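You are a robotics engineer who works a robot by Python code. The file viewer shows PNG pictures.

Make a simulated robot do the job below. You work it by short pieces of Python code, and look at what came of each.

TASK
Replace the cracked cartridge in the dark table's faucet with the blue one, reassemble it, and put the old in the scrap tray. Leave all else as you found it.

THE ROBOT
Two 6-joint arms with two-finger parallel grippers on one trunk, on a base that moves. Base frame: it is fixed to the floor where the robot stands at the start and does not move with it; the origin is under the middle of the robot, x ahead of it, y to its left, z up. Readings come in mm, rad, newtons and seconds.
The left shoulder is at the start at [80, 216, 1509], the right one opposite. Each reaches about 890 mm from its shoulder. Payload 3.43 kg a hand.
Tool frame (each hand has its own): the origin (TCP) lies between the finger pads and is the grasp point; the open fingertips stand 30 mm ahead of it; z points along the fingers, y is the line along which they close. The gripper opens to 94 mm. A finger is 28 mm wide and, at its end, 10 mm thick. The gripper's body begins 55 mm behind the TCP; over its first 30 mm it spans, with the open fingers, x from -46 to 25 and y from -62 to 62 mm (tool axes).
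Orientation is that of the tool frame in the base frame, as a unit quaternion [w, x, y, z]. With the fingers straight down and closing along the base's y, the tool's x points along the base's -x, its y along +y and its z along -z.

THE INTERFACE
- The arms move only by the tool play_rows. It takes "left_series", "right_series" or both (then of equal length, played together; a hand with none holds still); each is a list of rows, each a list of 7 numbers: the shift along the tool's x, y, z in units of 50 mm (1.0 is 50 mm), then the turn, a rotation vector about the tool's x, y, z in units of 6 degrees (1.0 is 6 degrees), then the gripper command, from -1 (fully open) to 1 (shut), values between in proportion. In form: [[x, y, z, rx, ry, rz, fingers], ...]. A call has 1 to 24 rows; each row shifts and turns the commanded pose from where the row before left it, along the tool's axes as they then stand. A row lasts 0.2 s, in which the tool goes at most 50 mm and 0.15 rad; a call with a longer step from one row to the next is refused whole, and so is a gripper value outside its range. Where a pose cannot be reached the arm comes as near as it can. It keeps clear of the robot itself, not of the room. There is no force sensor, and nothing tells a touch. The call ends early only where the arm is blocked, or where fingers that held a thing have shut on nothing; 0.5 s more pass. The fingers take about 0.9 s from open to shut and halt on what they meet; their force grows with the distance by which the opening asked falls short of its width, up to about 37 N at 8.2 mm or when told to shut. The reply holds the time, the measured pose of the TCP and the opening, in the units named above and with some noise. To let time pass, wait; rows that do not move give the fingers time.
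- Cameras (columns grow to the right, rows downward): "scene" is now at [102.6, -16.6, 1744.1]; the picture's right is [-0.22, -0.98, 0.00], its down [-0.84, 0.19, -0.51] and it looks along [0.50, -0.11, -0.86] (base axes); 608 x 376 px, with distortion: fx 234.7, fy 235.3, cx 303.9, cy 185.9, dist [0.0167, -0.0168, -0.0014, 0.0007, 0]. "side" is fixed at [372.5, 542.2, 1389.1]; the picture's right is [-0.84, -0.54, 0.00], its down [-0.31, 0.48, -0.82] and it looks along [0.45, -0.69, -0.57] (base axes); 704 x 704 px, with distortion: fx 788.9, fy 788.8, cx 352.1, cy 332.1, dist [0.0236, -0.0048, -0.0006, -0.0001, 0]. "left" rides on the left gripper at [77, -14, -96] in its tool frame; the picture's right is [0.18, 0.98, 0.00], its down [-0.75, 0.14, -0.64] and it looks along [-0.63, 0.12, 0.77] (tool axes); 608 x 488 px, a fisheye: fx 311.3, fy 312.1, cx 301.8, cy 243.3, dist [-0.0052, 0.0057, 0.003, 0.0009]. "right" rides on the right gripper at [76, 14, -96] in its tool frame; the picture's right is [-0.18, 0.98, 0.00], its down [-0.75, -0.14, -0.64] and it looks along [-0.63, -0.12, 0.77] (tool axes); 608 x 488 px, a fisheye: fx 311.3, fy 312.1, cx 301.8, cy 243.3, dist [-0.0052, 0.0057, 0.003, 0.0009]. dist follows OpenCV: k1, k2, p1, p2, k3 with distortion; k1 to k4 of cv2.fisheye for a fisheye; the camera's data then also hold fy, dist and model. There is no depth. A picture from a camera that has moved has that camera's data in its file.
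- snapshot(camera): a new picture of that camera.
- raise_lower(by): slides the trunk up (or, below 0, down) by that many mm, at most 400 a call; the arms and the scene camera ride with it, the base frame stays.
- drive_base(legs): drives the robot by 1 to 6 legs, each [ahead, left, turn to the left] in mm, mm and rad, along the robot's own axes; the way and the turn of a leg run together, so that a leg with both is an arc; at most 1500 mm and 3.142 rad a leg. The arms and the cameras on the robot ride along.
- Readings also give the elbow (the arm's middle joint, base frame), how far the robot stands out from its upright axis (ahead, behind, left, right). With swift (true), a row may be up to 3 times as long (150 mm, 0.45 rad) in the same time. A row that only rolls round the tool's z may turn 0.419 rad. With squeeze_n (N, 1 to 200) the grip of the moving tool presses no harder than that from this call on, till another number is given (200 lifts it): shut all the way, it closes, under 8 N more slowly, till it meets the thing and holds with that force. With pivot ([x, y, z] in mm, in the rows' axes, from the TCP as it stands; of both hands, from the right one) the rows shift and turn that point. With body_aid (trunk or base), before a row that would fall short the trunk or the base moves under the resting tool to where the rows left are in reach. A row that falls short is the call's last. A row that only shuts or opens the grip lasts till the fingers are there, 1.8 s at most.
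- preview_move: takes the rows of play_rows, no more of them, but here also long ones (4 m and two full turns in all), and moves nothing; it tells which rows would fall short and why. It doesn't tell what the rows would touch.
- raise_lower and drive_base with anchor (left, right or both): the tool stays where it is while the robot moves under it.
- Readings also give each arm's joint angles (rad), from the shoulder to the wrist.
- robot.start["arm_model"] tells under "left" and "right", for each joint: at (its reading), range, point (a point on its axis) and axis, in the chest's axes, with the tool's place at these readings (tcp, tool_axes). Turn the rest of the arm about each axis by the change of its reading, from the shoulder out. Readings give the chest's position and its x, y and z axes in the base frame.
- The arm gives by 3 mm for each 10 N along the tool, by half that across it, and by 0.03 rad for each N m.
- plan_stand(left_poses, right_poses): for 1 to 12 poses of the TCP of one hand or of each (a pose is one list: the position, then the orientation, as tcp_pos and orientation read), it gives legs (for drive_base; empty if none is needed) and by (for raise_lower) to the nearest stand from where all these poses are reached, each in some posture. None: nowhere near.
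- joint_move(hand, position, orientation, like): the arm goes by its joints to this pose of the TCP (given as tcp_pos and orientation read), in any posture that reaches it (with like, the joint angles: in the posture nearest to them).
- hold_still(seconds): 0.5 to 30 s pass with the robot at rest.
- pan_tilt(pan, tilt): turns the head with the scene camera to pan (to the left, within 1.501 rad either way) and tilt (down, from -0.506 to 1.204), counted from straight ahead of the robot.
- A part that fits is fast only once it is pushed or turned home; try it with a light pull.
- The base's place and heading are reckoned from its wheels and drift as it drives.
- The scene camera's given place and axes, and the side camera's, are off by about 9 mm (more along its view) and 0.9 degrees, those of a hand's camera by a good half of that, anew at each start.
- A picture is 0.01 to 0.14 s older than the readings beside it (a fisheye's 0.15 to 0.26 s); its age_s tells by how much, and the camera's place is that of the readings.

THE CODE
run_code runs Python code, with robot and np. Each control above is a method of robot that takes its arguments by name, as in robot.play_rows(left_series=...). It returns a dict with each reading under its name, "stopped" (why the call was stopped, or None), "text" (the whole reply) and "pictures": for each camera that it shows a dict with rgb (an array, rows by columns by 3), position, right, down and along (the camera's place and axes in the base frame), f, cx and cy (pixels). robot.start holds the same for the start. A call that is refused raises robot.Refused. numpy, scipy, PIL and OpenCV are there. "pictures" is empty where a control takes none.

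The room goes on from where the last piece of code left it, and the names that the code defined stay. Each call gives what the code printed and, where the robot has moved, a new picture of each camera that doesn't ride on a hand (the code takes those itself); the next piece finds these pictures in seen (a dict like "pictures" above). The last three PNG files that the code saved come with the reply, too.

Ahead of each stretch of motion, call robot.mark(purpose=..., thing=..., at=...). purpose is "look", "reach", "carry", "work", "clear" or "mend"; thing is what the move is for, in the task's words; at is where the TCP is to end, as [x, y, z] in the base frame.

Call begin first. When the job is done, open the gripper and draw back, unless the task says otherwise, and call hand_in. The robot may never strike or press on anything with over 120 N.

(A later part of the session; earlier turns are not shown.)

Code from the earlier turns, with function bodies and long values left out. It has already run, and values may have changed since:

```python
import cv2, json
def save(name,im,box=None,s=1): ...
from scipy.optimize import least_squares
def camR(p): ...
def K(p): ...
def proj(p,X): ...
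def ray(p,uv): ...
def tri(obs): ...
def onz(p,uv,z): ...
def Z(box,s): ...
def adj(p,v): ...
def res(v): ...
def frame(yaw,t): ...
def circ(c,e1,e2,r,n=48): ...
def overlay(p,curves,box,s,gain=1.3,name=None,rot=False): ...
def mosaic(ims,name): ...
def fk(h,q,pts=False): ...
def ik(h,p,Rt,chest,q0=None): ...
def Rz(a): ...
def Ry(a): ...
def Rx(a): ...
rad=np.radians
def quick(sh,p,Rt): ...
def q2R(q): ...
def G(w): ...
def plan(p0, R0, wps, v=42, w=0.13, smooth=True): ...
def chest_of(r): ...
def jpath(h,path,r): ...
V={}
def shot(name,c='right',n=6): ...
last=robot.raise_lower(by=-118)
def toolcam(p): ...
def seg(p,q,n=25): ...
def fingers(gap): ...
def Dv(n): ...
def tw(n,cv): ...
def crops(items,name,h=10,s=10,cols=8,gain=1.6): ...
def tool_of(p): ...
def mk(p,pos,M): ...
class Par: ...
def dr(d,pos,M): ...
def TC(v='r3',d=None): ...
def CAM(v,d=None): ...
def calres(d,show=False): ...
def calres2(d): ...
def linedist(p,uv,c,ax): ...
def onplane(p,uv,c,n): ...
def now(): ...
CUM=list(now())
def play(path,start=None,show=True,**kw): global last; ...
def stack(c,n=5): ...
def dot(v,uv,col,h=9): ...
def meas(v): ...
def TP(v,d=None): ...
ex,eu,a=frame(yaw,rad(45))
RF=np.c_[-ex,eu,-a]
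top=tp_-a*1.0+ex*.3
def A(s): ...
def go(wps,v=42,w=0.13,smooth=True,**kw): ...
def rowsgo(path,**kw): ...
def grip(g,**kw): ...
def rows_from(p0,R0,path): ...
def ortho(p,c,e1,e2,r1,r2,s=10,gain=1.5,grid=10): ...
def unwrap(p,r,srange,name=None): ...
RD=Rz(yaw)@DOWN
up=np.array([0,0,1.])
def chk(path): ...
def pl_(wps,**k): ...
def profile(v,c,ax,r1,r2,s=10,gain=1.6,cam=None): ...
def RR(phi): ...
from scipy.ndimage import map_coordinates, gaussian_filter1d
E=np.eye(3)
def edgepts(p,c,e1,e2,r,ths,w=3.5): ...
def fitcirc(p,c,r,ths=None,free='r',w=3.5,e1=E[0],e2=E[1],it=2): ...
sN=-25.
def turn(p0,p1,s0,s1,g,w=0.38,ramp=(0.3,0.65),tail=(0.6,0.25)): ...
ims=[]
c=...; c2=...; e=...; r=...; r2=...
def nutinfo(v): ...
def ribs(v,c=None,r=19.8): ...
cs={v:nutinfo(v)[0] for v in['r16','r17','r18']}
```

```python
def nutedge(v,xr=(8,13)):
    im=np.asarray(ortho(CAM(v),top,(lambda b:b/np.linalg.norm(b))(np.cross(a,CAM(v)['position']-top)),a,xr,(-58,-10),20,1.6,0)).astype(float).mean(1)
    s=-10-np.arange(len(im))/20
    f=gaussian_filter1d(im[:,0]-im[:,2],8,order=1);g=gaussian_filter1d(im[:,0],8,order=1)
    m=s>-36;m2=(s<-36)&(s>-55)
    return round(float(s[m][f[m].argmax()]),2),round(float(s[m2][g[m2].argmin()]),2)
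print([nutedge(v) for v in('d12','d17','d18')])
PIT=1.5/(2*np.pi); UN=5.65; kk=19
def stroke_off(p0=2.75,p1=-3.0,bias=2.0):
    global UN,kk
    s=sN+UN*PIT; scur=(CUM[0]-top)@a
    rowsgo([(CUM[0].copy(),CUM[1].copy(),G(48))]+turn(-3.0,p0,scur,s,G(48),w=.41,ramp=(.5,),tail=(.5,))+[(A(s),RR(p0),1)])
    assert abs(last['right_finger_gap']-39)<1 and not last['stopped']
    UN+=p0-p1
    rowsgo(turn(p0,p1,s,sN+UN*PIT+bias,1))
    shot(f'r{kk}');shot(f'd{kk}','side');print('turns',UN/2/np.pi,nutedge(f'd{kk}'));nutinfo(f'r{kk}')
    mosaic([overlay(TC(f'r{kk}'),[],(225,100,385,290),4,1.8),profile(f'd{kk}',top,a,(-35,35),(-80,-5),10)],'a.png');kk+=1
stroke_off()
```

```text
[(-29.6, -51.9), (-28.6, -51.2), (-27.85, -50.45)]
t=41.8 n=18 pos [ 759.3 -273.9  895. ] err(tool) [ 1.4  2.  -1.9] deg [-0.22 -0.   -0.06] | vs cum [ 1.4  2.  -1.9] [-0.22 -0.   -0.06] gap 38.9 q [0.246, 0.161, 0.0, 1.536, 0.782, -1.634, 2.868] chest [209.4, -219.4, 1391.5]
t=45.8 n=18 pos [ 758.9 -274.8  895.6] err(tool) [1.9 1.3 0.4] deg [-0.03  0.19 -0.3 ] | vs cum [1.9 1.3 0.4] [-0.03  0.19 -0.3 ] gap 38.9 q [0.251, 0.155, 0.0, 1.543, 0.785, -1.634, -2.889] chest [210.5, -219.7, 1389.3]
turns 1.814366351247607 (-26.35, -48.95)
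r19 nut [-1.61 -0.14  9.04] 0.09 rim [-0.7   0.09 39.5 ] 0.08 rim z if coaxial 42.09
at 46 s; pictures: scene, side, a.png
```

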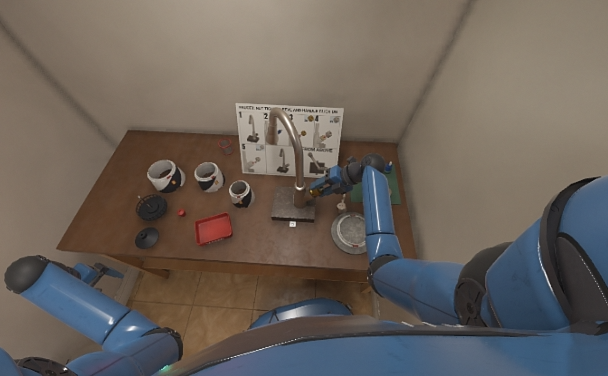

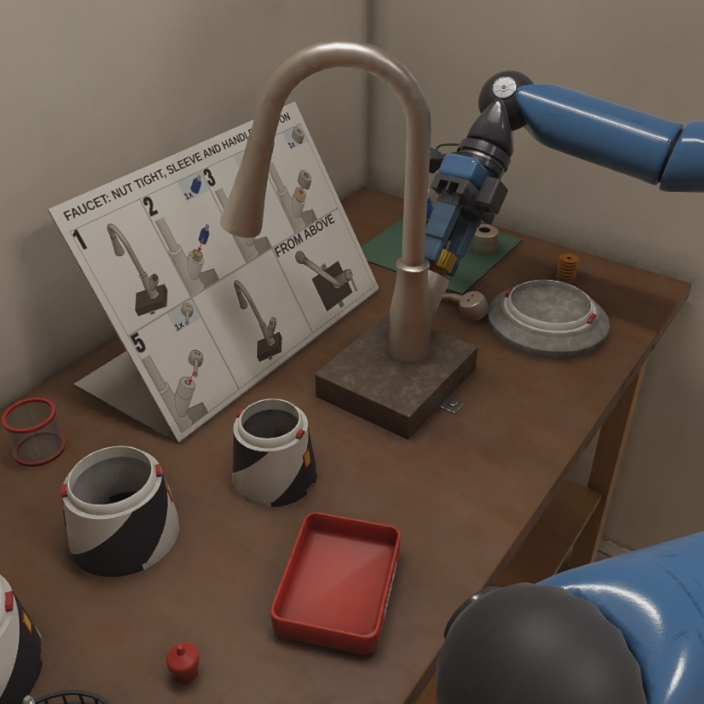

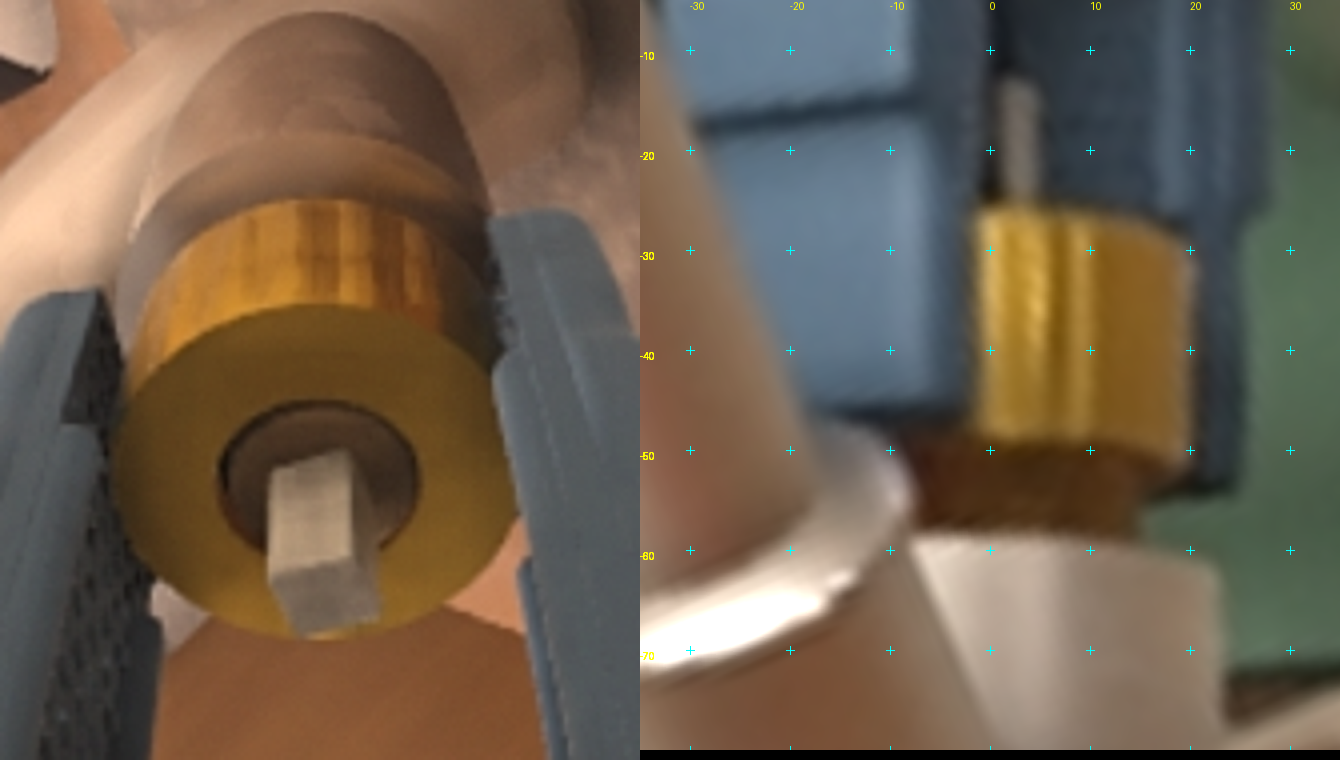

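```python
stroke_off(bias=1.5)
```

```text
t=51.4 n=18 pos [ 758.7 -273.2  895. ] err(tool) [ 1.1  1.3 -0.1] deg [-0.4  -0.02  0.06] | vs cum [ 1.1  1.3 -0.1] [-0.4  -0.02  0.06] gap 38.9 q [0.248, 0.155, 0.0, 1.543, 0.782, -1.634, 2.869] chest [209.8, -220.2, 1391.3]
t=55.4 n=18 pos [ 758.  -274.4  896.6] err(tool) [1.  0.5 0.8] deg [-0.16  0.19 -0.22] | vs cum [1.  0.5 0.8] [-0.16  0.19 -0.22] gap 38.9 q [0.25, 0.155, 0.0, 1.548, 0.784, -1.637, -2.885] chest [211.4, -220.6, 1391.0]
turns 2.729507274026005 (-25.15, -47.55)
r20 nut [-0.96 -0.14  8.5 ] 0.07 rim [ 0.29  0.21 39.5 ] 0.07 rim z if coaxial 43.14
at 55 s; pictures: scene, side, a.png
```

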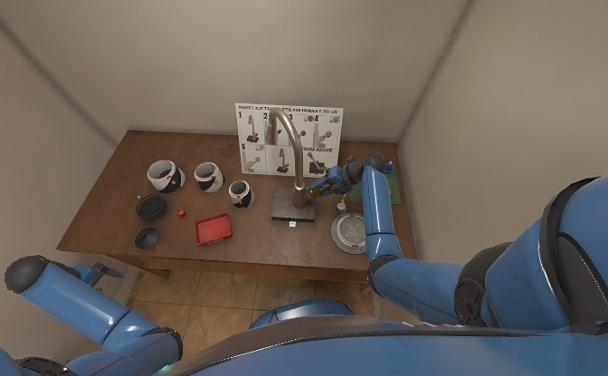

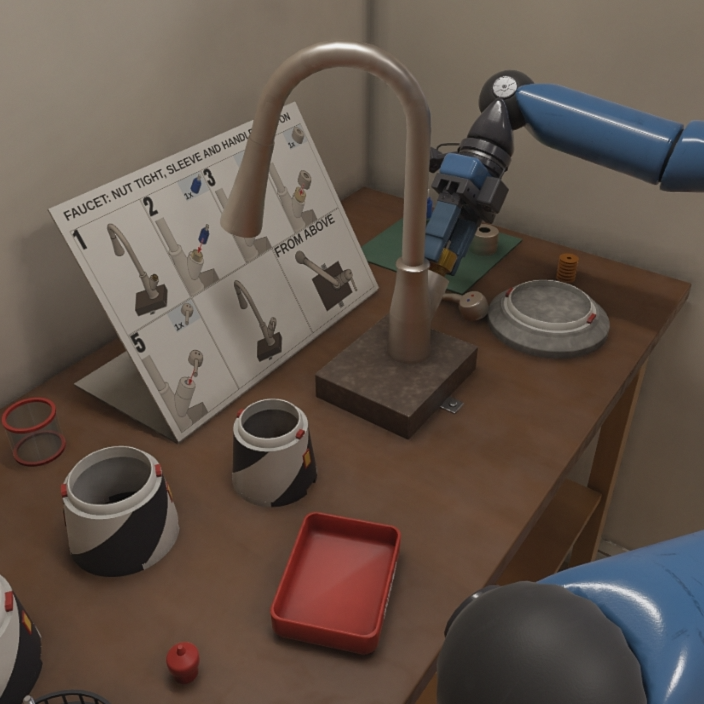

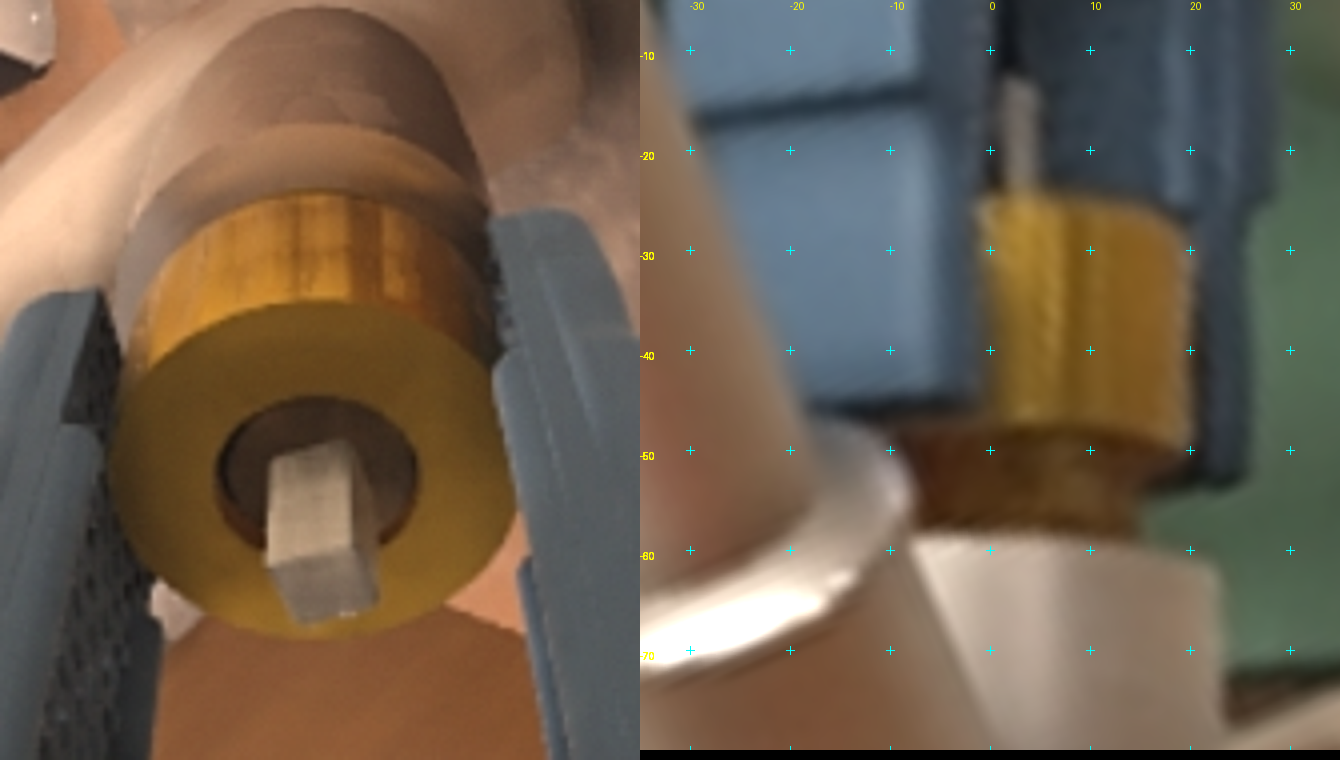

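```python
s=(CUM[0]-top)@a;print(s)
rowsgo([(A(s+1.5),RR(-3.0),1),(A(s+3),RR(-3.0),1)])
shot(f'r{kk}');shot(f'd{kk}','side');print(nutedge(f'd{kk}'));nutinfo(f'r{kk}')
mosaic([overlay(TC(f'r{kk}'),[],(225,100,385,290),4,1.8),profile(f'd{kk}',top,a,(-35,35),(-80,-5),10)],'a.png');kk+=1
print(last['text'])
```

```text
-19.405948994258235
t=55.9 n=2 pos [ 758.1 -274.5  896.6] err(tool) [1.  0.5 3.7] deg [-0.16  0.14 -0.24] | vs cum [1.  0.5 3.7] [-0.16  0.14 -0.24] gap 38.9 q [0.253, 0.154, 0.0, 1.55, 0.785, -1.639, -2.887] chest [212.4, -220.0, 1390.2]
(-25.2, -47.5)
r21 nut [-1.03 -0.15  8.56] 0.08 rim [ 0.29  0.19 39.5 ] 0.08 rim z if coaxial 43.35
clock: 55.9
left_tcp_pos: [412.2, 363.6, 903.5]
left_orientation: [-0.002, -0.537, 0.844, -0.001]
left_finger_gap: 93.9
left_joint angles: [0.88, 0.131, 0.0, 1.787, -0.002, -1.922, 0.019]
left_elbow: [274.4, 83.1, 1036.4]
right_tcp_pos: [758.3, -273.0, 896.8]
right_orientation: [-0.381, 0.92, -0.089, -0.016]
right_finger_gap: 38.9
right_joint angles: [0.253, 0.154, 0.0, 1.55, 0.785, -1.639, -2.887]
right_elbow: [432.4, -412.4, 1038.3]
right joints allow a turn about the tool's z of: [5.76, 0.0]
trunk travel left (down, up): [-722.0, 118.0]
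robot x, y, heading: [211.3, -217.9, 0.231]
stands out: [591.0, 381.0, 574.0, 379.0]
chest position: [212.4, -220.0, 1390.2]
chest axes: [[0.9726, 0.2323, -0.0013], [-0.2323, 0.9726, -0.0003], [0.0012, 0.0006, 1.0]]
head pan, tilt: [-0.223, 1.033]
at 56 s; pictures: scene, side, a.png
```

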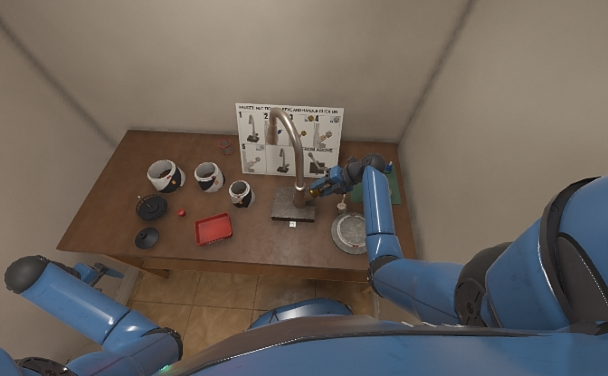

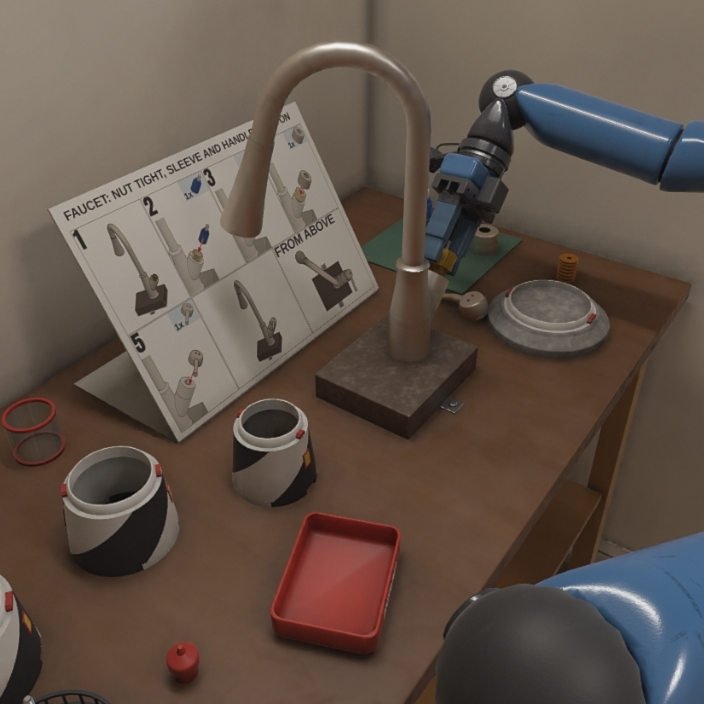

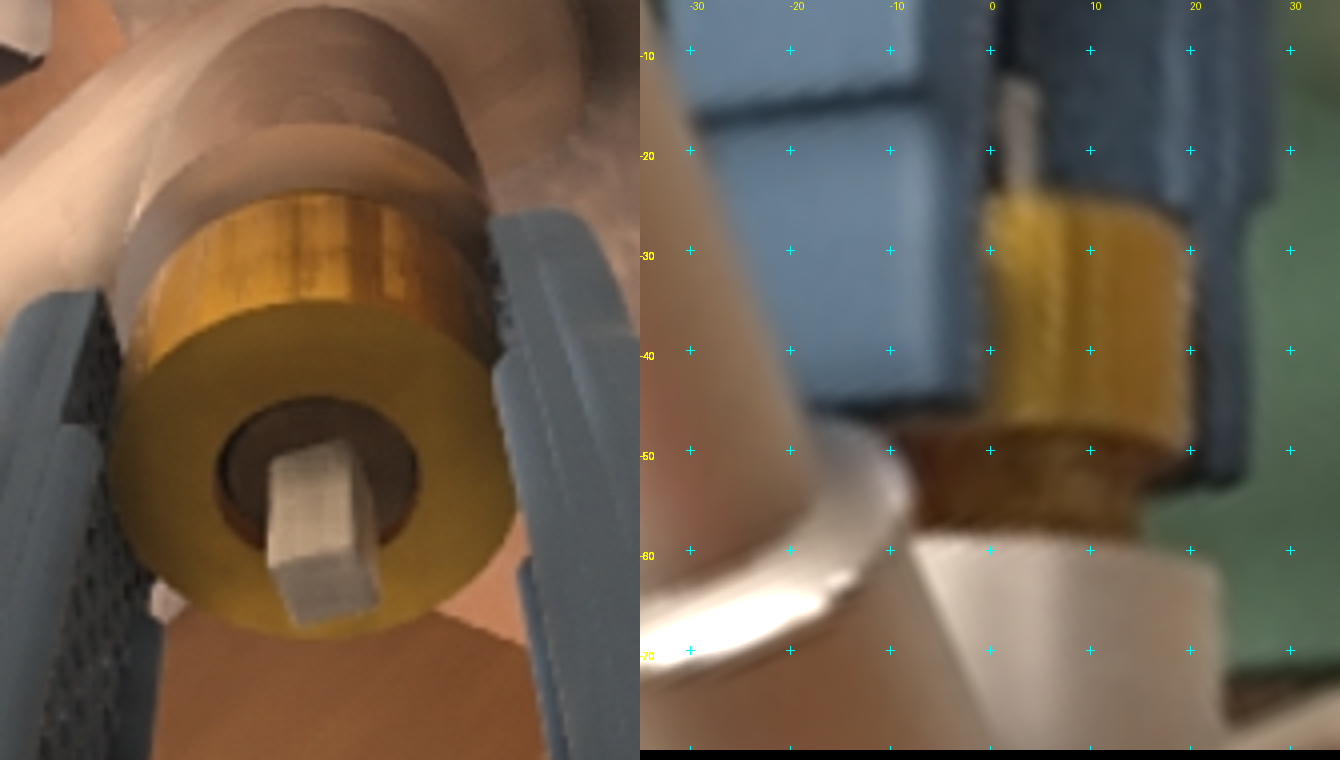

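```python
s=sN+UN*PIT
rowsgo([(A(s+1),RR(-3.0),1),(A(s+1),RR(-3.0),G(48))]+turn(-3.0,2.75,s+1,s,G(48),w=.41,ramp=(.5,),tail=(.5,))+[(A(s),RR(2.75),1)])
assert abs(last['right_finger_gap']-39)<1 and not last['stopped']
shot('r22a');nutinfo('r22a')
UN+=2.75
rowsgo(turn(2.75,0,s,sN+UN*PIT+3,1))
def look():
    global kk
    shot(f'r{kk}');shot(f'd{kk}','side');print('turns',UN/2/np.pi,nutedge(f'd{kk}'));nutinfo(f'r{kk}')
    mosaic([overlay(TC(f'r{kk}'),[],(225,100,385,290),4,1.8),profile(f'd{kk}',top,a,(-35,35),(-80,-5),10)],'a.png');kk+=1
look()
```

```text
t=61.4 n=19 pos [ 759.7 -276.3  896.6] err(tool) [ 1.6  2.8 -1.9] deg [-0.47 -0.02 -0.22] | vs cum [ 1.6  2.8 -1.9] [-0.47 -0.02 -0.22] gap 38.9 q [0.251, 0.155, 0.0, 1.552, 0.78, -1.641, 2.869] chest [210.2, -219.9, 1390.4]
r22a nut [-1.33 -0.18  9.68] 0.06 rim [ 0.42  0.27 39.5 ] 0.07 rim z if coaxial 44.62
t=63.9 n=10 pos [ 757.2 -276.7  900.7] err(tool) [-0.2  0.6 -1.6] deg [ 0.16  0.07 -0.16] | vs cum [-0.2  0.6 -1.6] [ 0.16  0.07 -0.16] gap 38.9 q [0.257, 0.157, 0.0, 1.555, 0.784, -1.651, 0.115] chest [210.7, -220.4, 1390.5]
turns 3.167183367528717 (-21.35, -44.0)
r22 nut [-1.28 -0.25  9.7 ] 0.08 rim [ 2.55  0.67 39.5 ] 0.15 rim z if coaxial 51.28
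at 64 s; pictures: scene, side, a.png
```

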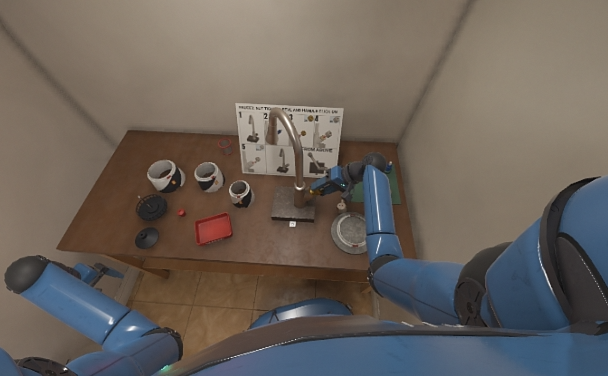

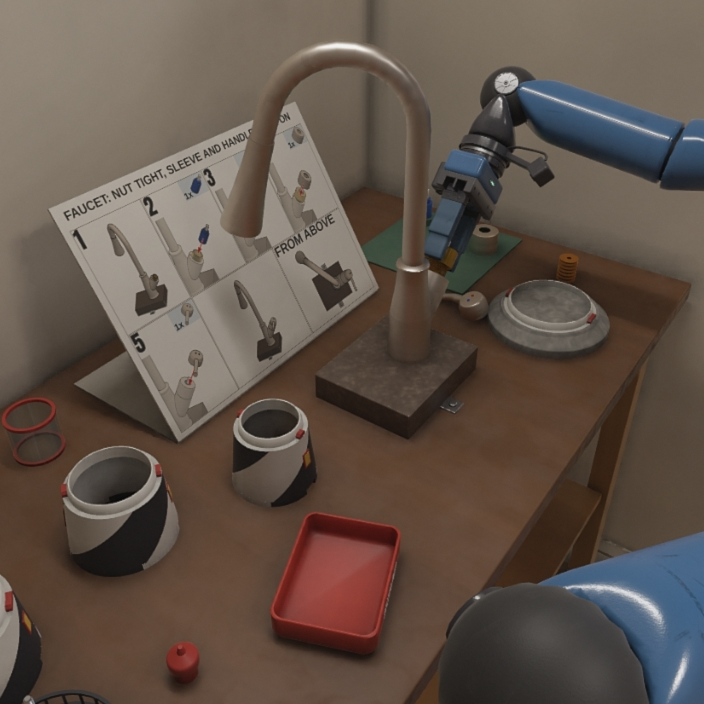

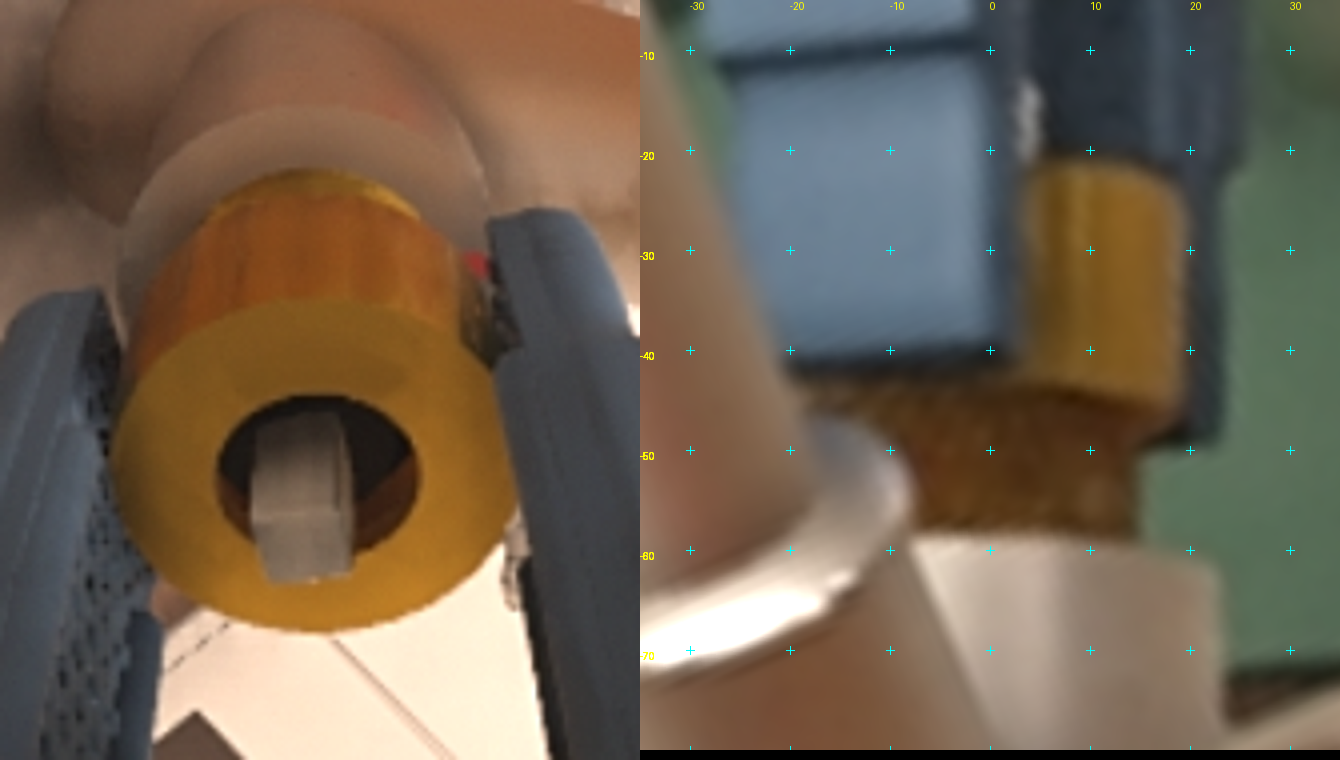

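```python
NUT=np.array([825,-463,776.])
path=pl_([(A(30),RF,1,13),(NUT+up*45,RD,1,36),(NUT+up*6,RD,1,20),(NUT,RD,1,4)])
assert chk(path)
robot.mark(purpose='carry',thing='faucet nut',at=NUT.tolist())
rowsgo(path)
shot('r23');shot('d23','side');shot('s23','scene');print(meas('r23')[0])
save('a.png',V['r23']['rgb'],None,2)
overlay(CAM('d23'),[],(400,170,540,320),7,1.6,'b.png')
mosaic([profile('d23',top,a,(-35,35),(-80,-5),12),profile('s23',top,a,(-35,35),(-80,-5),8)],'c.png')
```

```text
n 15 wrist -1.78 roll -0.05 0.13 elbow q 0.95 err 0.0 elbow z 1038.0
t=67.1 n=15 pos [ 826.7 -461.8  777.2] err(tool) [-1.7  1.3 -1.2] deg [ 0.02  0.15 -0.27] | vs cum [-1.7  1.3 -1.2] [ 0.02  0.15 -0.27] gap 38.9 q [0.339, 0.436, 0.0, 0.946, 0.0, -1.384, -0.058] chest [210.8, -220.4, 1390.5]
[ 826.461 -461.939  776.752]
at 67 s; pictures: scene, side, a.png, b.png, c.png
```

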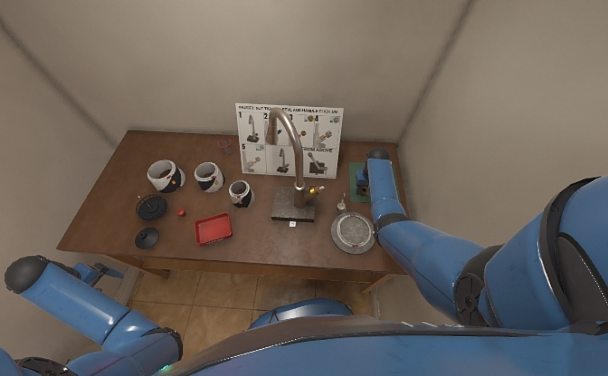

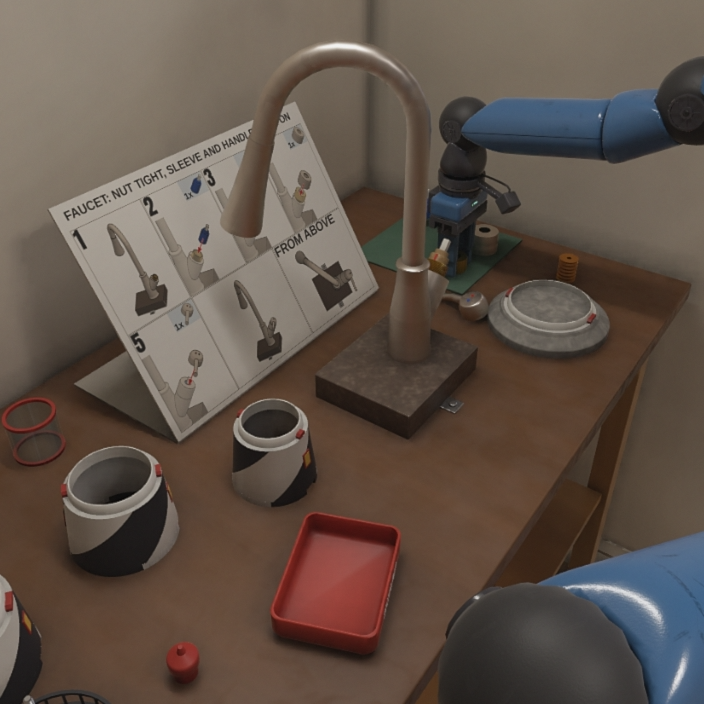

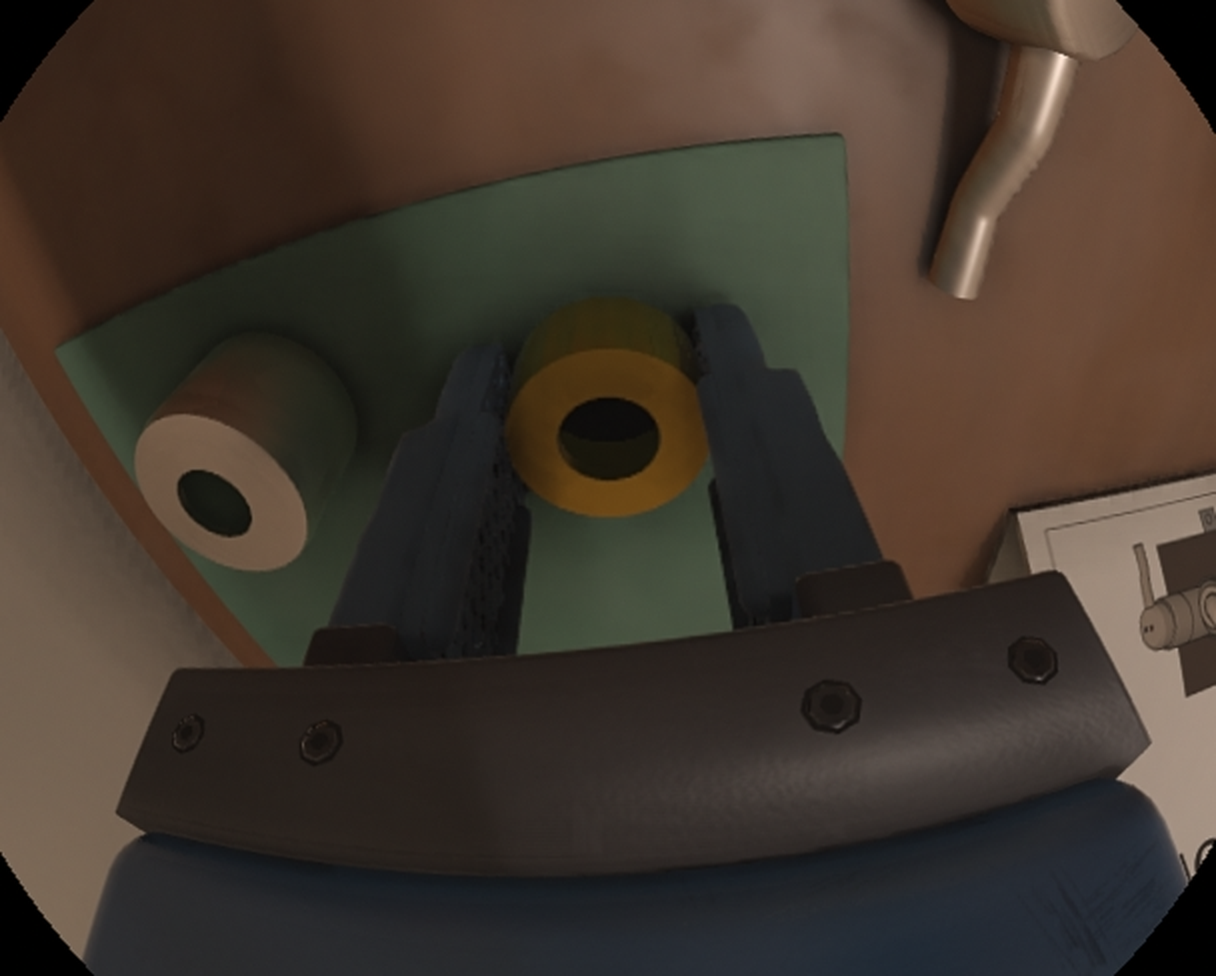

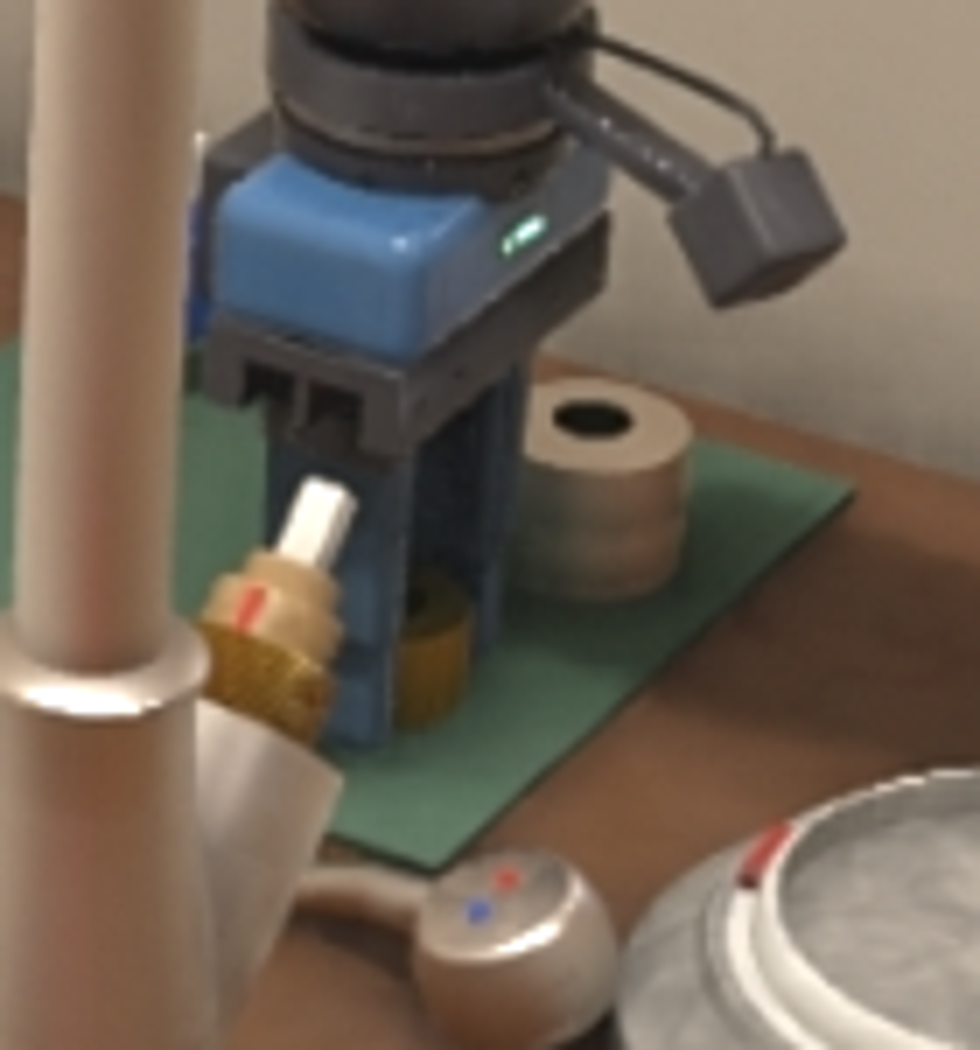

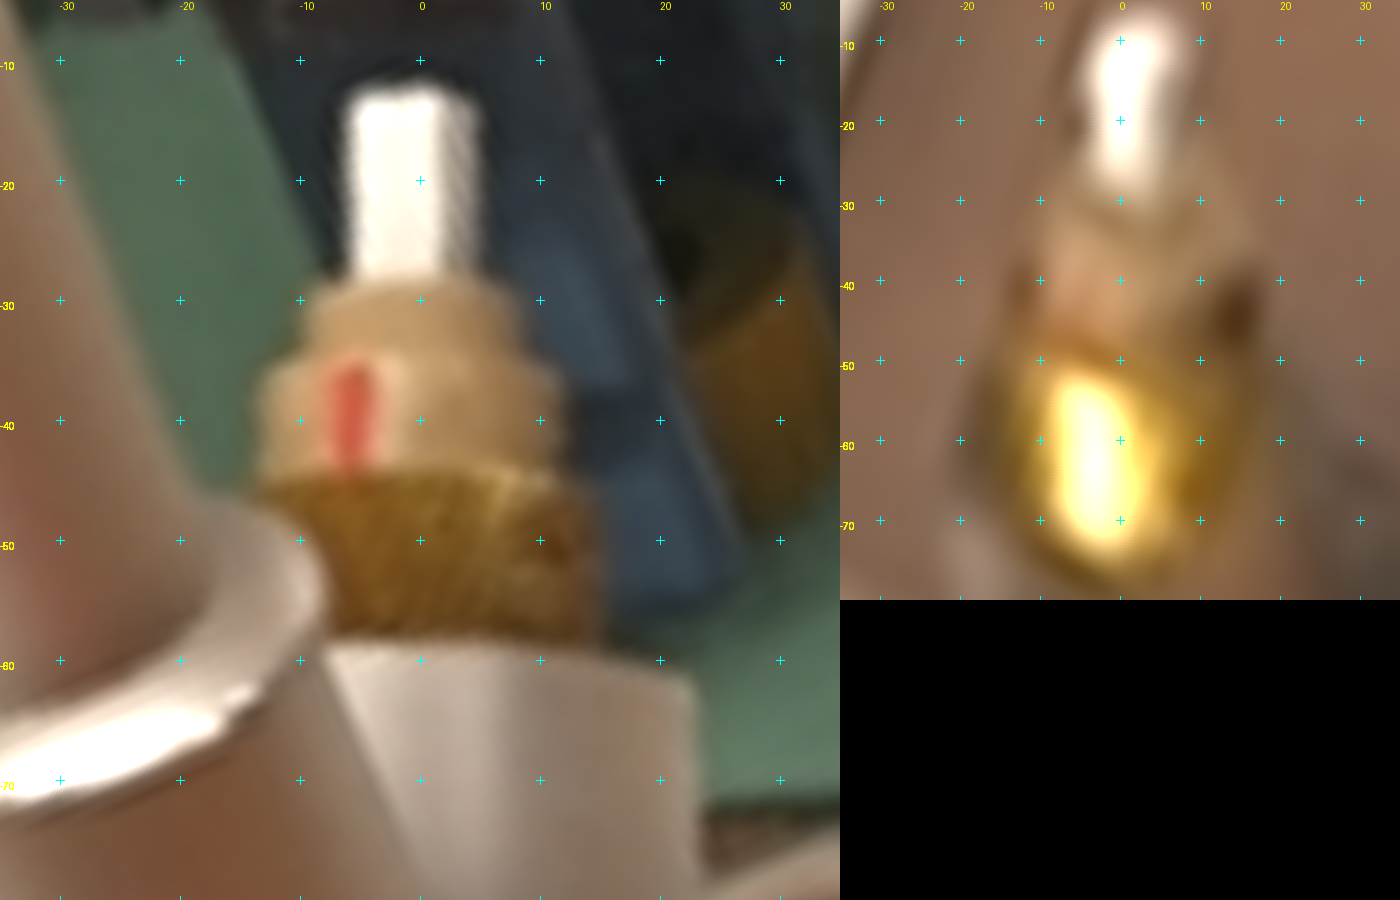

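```python
rowsgo([(NUT-up*1.3,RD,1),(NUT-up*1.3,RD,G(50))]);NUTcmd=NUT-up*1.3
shot('r24');NUTm=meas('r24');print(NUTm[0]);nutinfo('r23');nutinfo('r24')
assert last['right_finger_gap']>47
robot.mark(purpose='reach',thing='cracked cartridge',at=A(1).tolist())
path=pl_([(NUT+up*40,RD,G(50),20),(A(42),RF,G(50),40),(A(25),RF,G(36),12)])
path=[(p,R__,G(50) if i<4 else G(36)) for i,(p,R__,g) in enumerate(path)]
assert chk(path)
rowsgo(path)
shot('r25');shot('d25','side')
print(RF.T@(meas('r25')[0]-A(25)))
c,r,e=fitcirc(TC('r25'),[0,0,88.5],23.8,np.r_[-110:111:6],w=5);print(c,r,e)
overlay(TC('r25'),[circ(c,E[0],E[1],r)],(240,80,370,210),9,1.6,'a.png')
```

```text
t=68.2 n=2 pos [ 827.4 -462.3  777.3] err(tool) [-2.3  0.8 -2.6] deg [-0.    0.05 -0.17] | vs cum [-2.3  0.8 -2.6] [-0.    0.05 -0.17] gap 49.8 q [0.339, 0.438, 0.0, 0.942, 0.0, -1.381, -0.058] chest [210.8, -220.4, 1390.5]
[ 826.927 -462.143  776.563]
r23 nut [-1.04 -0.18  9.16] 0.06 rim [-2.92 -1.41 39.5 ] 0.44 rim z if coaxial 34.4
r24 nut [-0.81 -0.26 10.76] 0.03 rim [-1.58  0.13 39.5 ] 0.28 rim z if coaxial 37.35
n 11 wrist -1.81 roll -0.06 0.13 elbow q 0.99 err 0.0 elbow z 1039.0
t=70.7 n=11 pos [ 755.8 -306.1  930.1] err(tool) [-0.3  0.6 -0.9] deg [ 0.07 -0.04 -0.19] | vs cum [-0.3  0.6 -0.9] [ 0.07 -0.04 -0.19] gap 36.0 q [0.332, 0.155, 0.0, 1.648, 0.801, -1.765, 0.133] chest [211.0, -220.4, 1390.5]
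[ 0.745 -0.134 -1.119]
[-0.82  0.51 88.5 ] 23.52 0.04
at 71 s; pictures: scene, side, a.png
```

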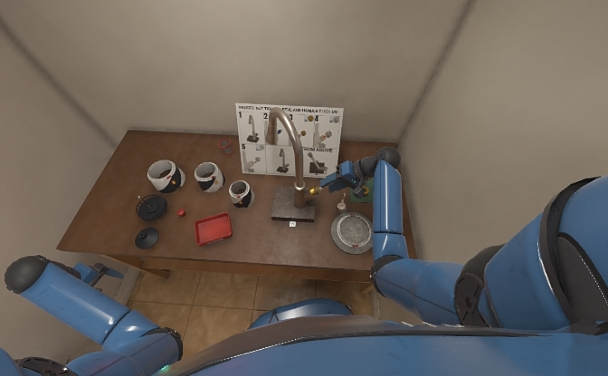

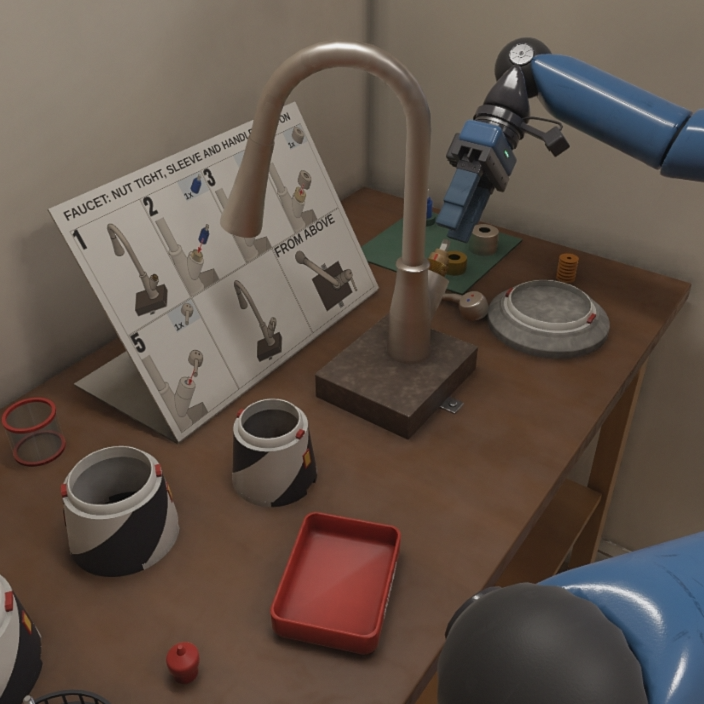

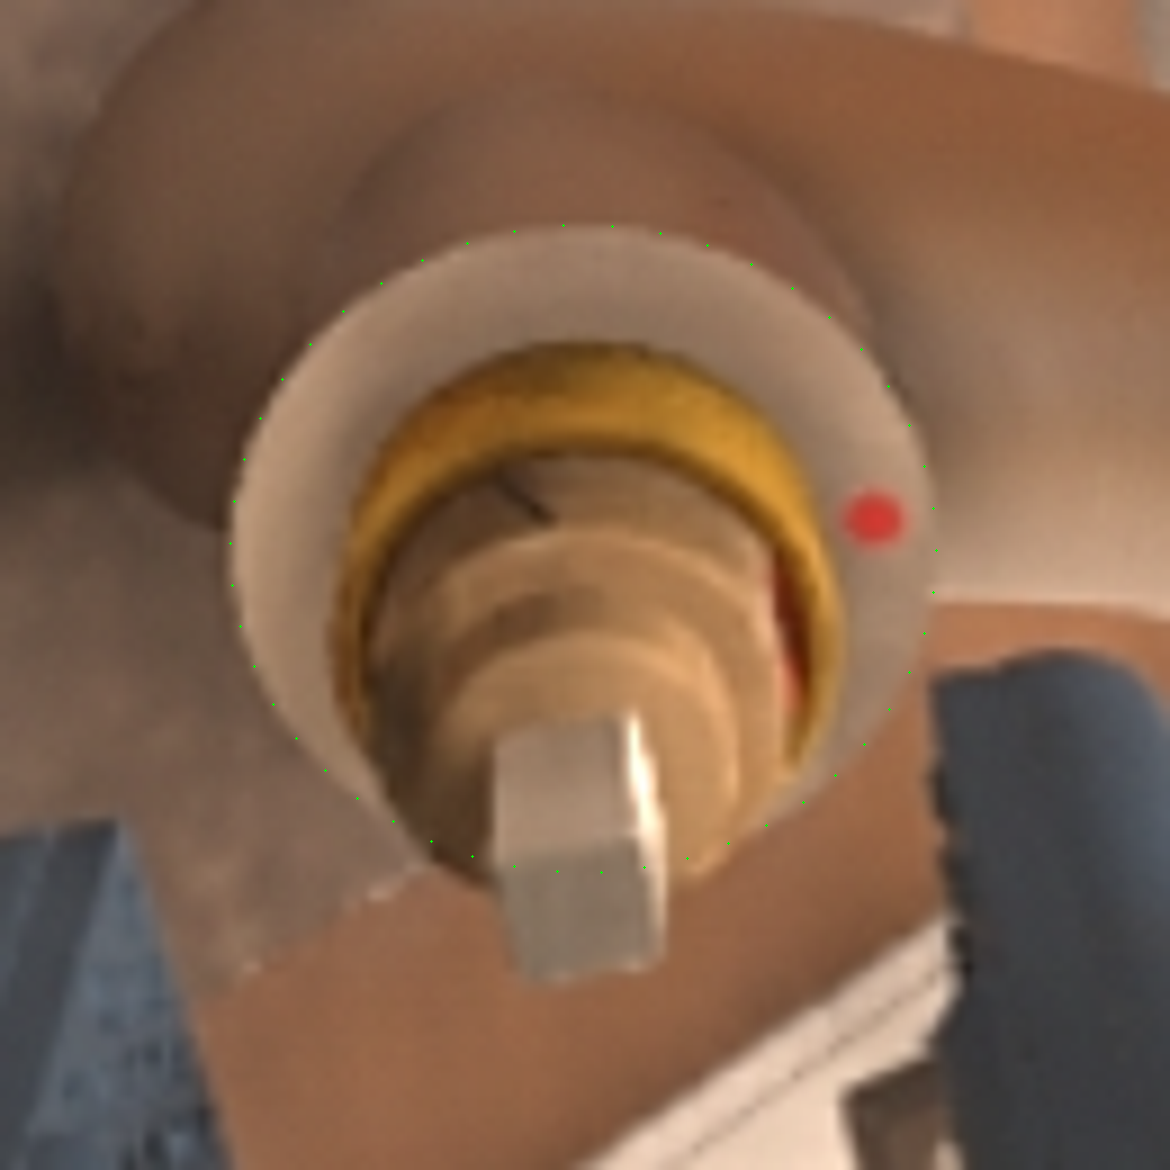

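```python
z=Z((240,80),9);X=onplane(TC('r25'),z(875,518),c,E[2])[0]-c;print(X,np.degrees(np.arctan2(X[1],X[0])))
CUM[0]=CUM[0]-RF@np.array([-0.8,0.3,0])
sC=1.0
rowsgo([(A(s),RF,G(18)) for s in (19,11,4,sC)]+[(A(sC),RF,1)])
shot('r26');shot('d26','side')
assert 5.5<last['right_finger_gap']<10
robot.mark(purpose='work',thing='cracked cartridge',at=A(55).tolist())
rowsgo([(A(sC+s),RF,1) for s in (1,2.5,4,6,8,10)])
shot('r27');shot('d27','side')
mosaic([overlay(TC(v),[],(250,90,360,250),7,1.8) for v in('r26','r27')],'a.png');mosaic([profile(v,top,a,(-35,35),(-80,5),10) for v in('d26','d27')],'b.png')
for v,zz in(('r26',65),('r27',75)): print(fitcirc(TC(v),[0,0,zz],23.8,np.r_[-100:101:6],w=5),RF.T@(meas(v)[0]-top))
```

```text
[-0.091 19.577  0.   ] 90.26778873881341
t=72.5 n=5 pos [ 757.7 -288.   913. ] err(tool) [-1.3  1.4 -0. ] deg [ 0.15 -0.13 -0.14] | vs cum [-1.3  1.4 -0. ] [ 0.15 -0.13 -0.14] gap 6.7 q [0.288, 0.157, 0.0, 1.592, 0.791, -1.696, 0.122] chest [210.9, -220.4, 1390.5]
t=74.1 n=6 pos [ 758.  -296.9  921.5] err(tool) [-2.   1.1 -2.3] deg [ 0.43  0.02 -0.19] | vs cum [-2.   1.1 -2.3] [ 0.43  0.02 -0.19] gap 6.7 q [0.302, 0.161, 0.0, 1.616, 0.789, -1.728, 0.133] chest [211.1, -220.6, 1390.4]
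(array([ 0.57, -0.39, 65.  ]), 23.82, 0.05) [-1.167  1.156 -1.111]
(array([ 0.86, -0.87, 75.  ]), 23.8, 0.05) [ -2.194   1.021 -13.282]
at 74 s; pictures: scene, side, a.png, b.png
```

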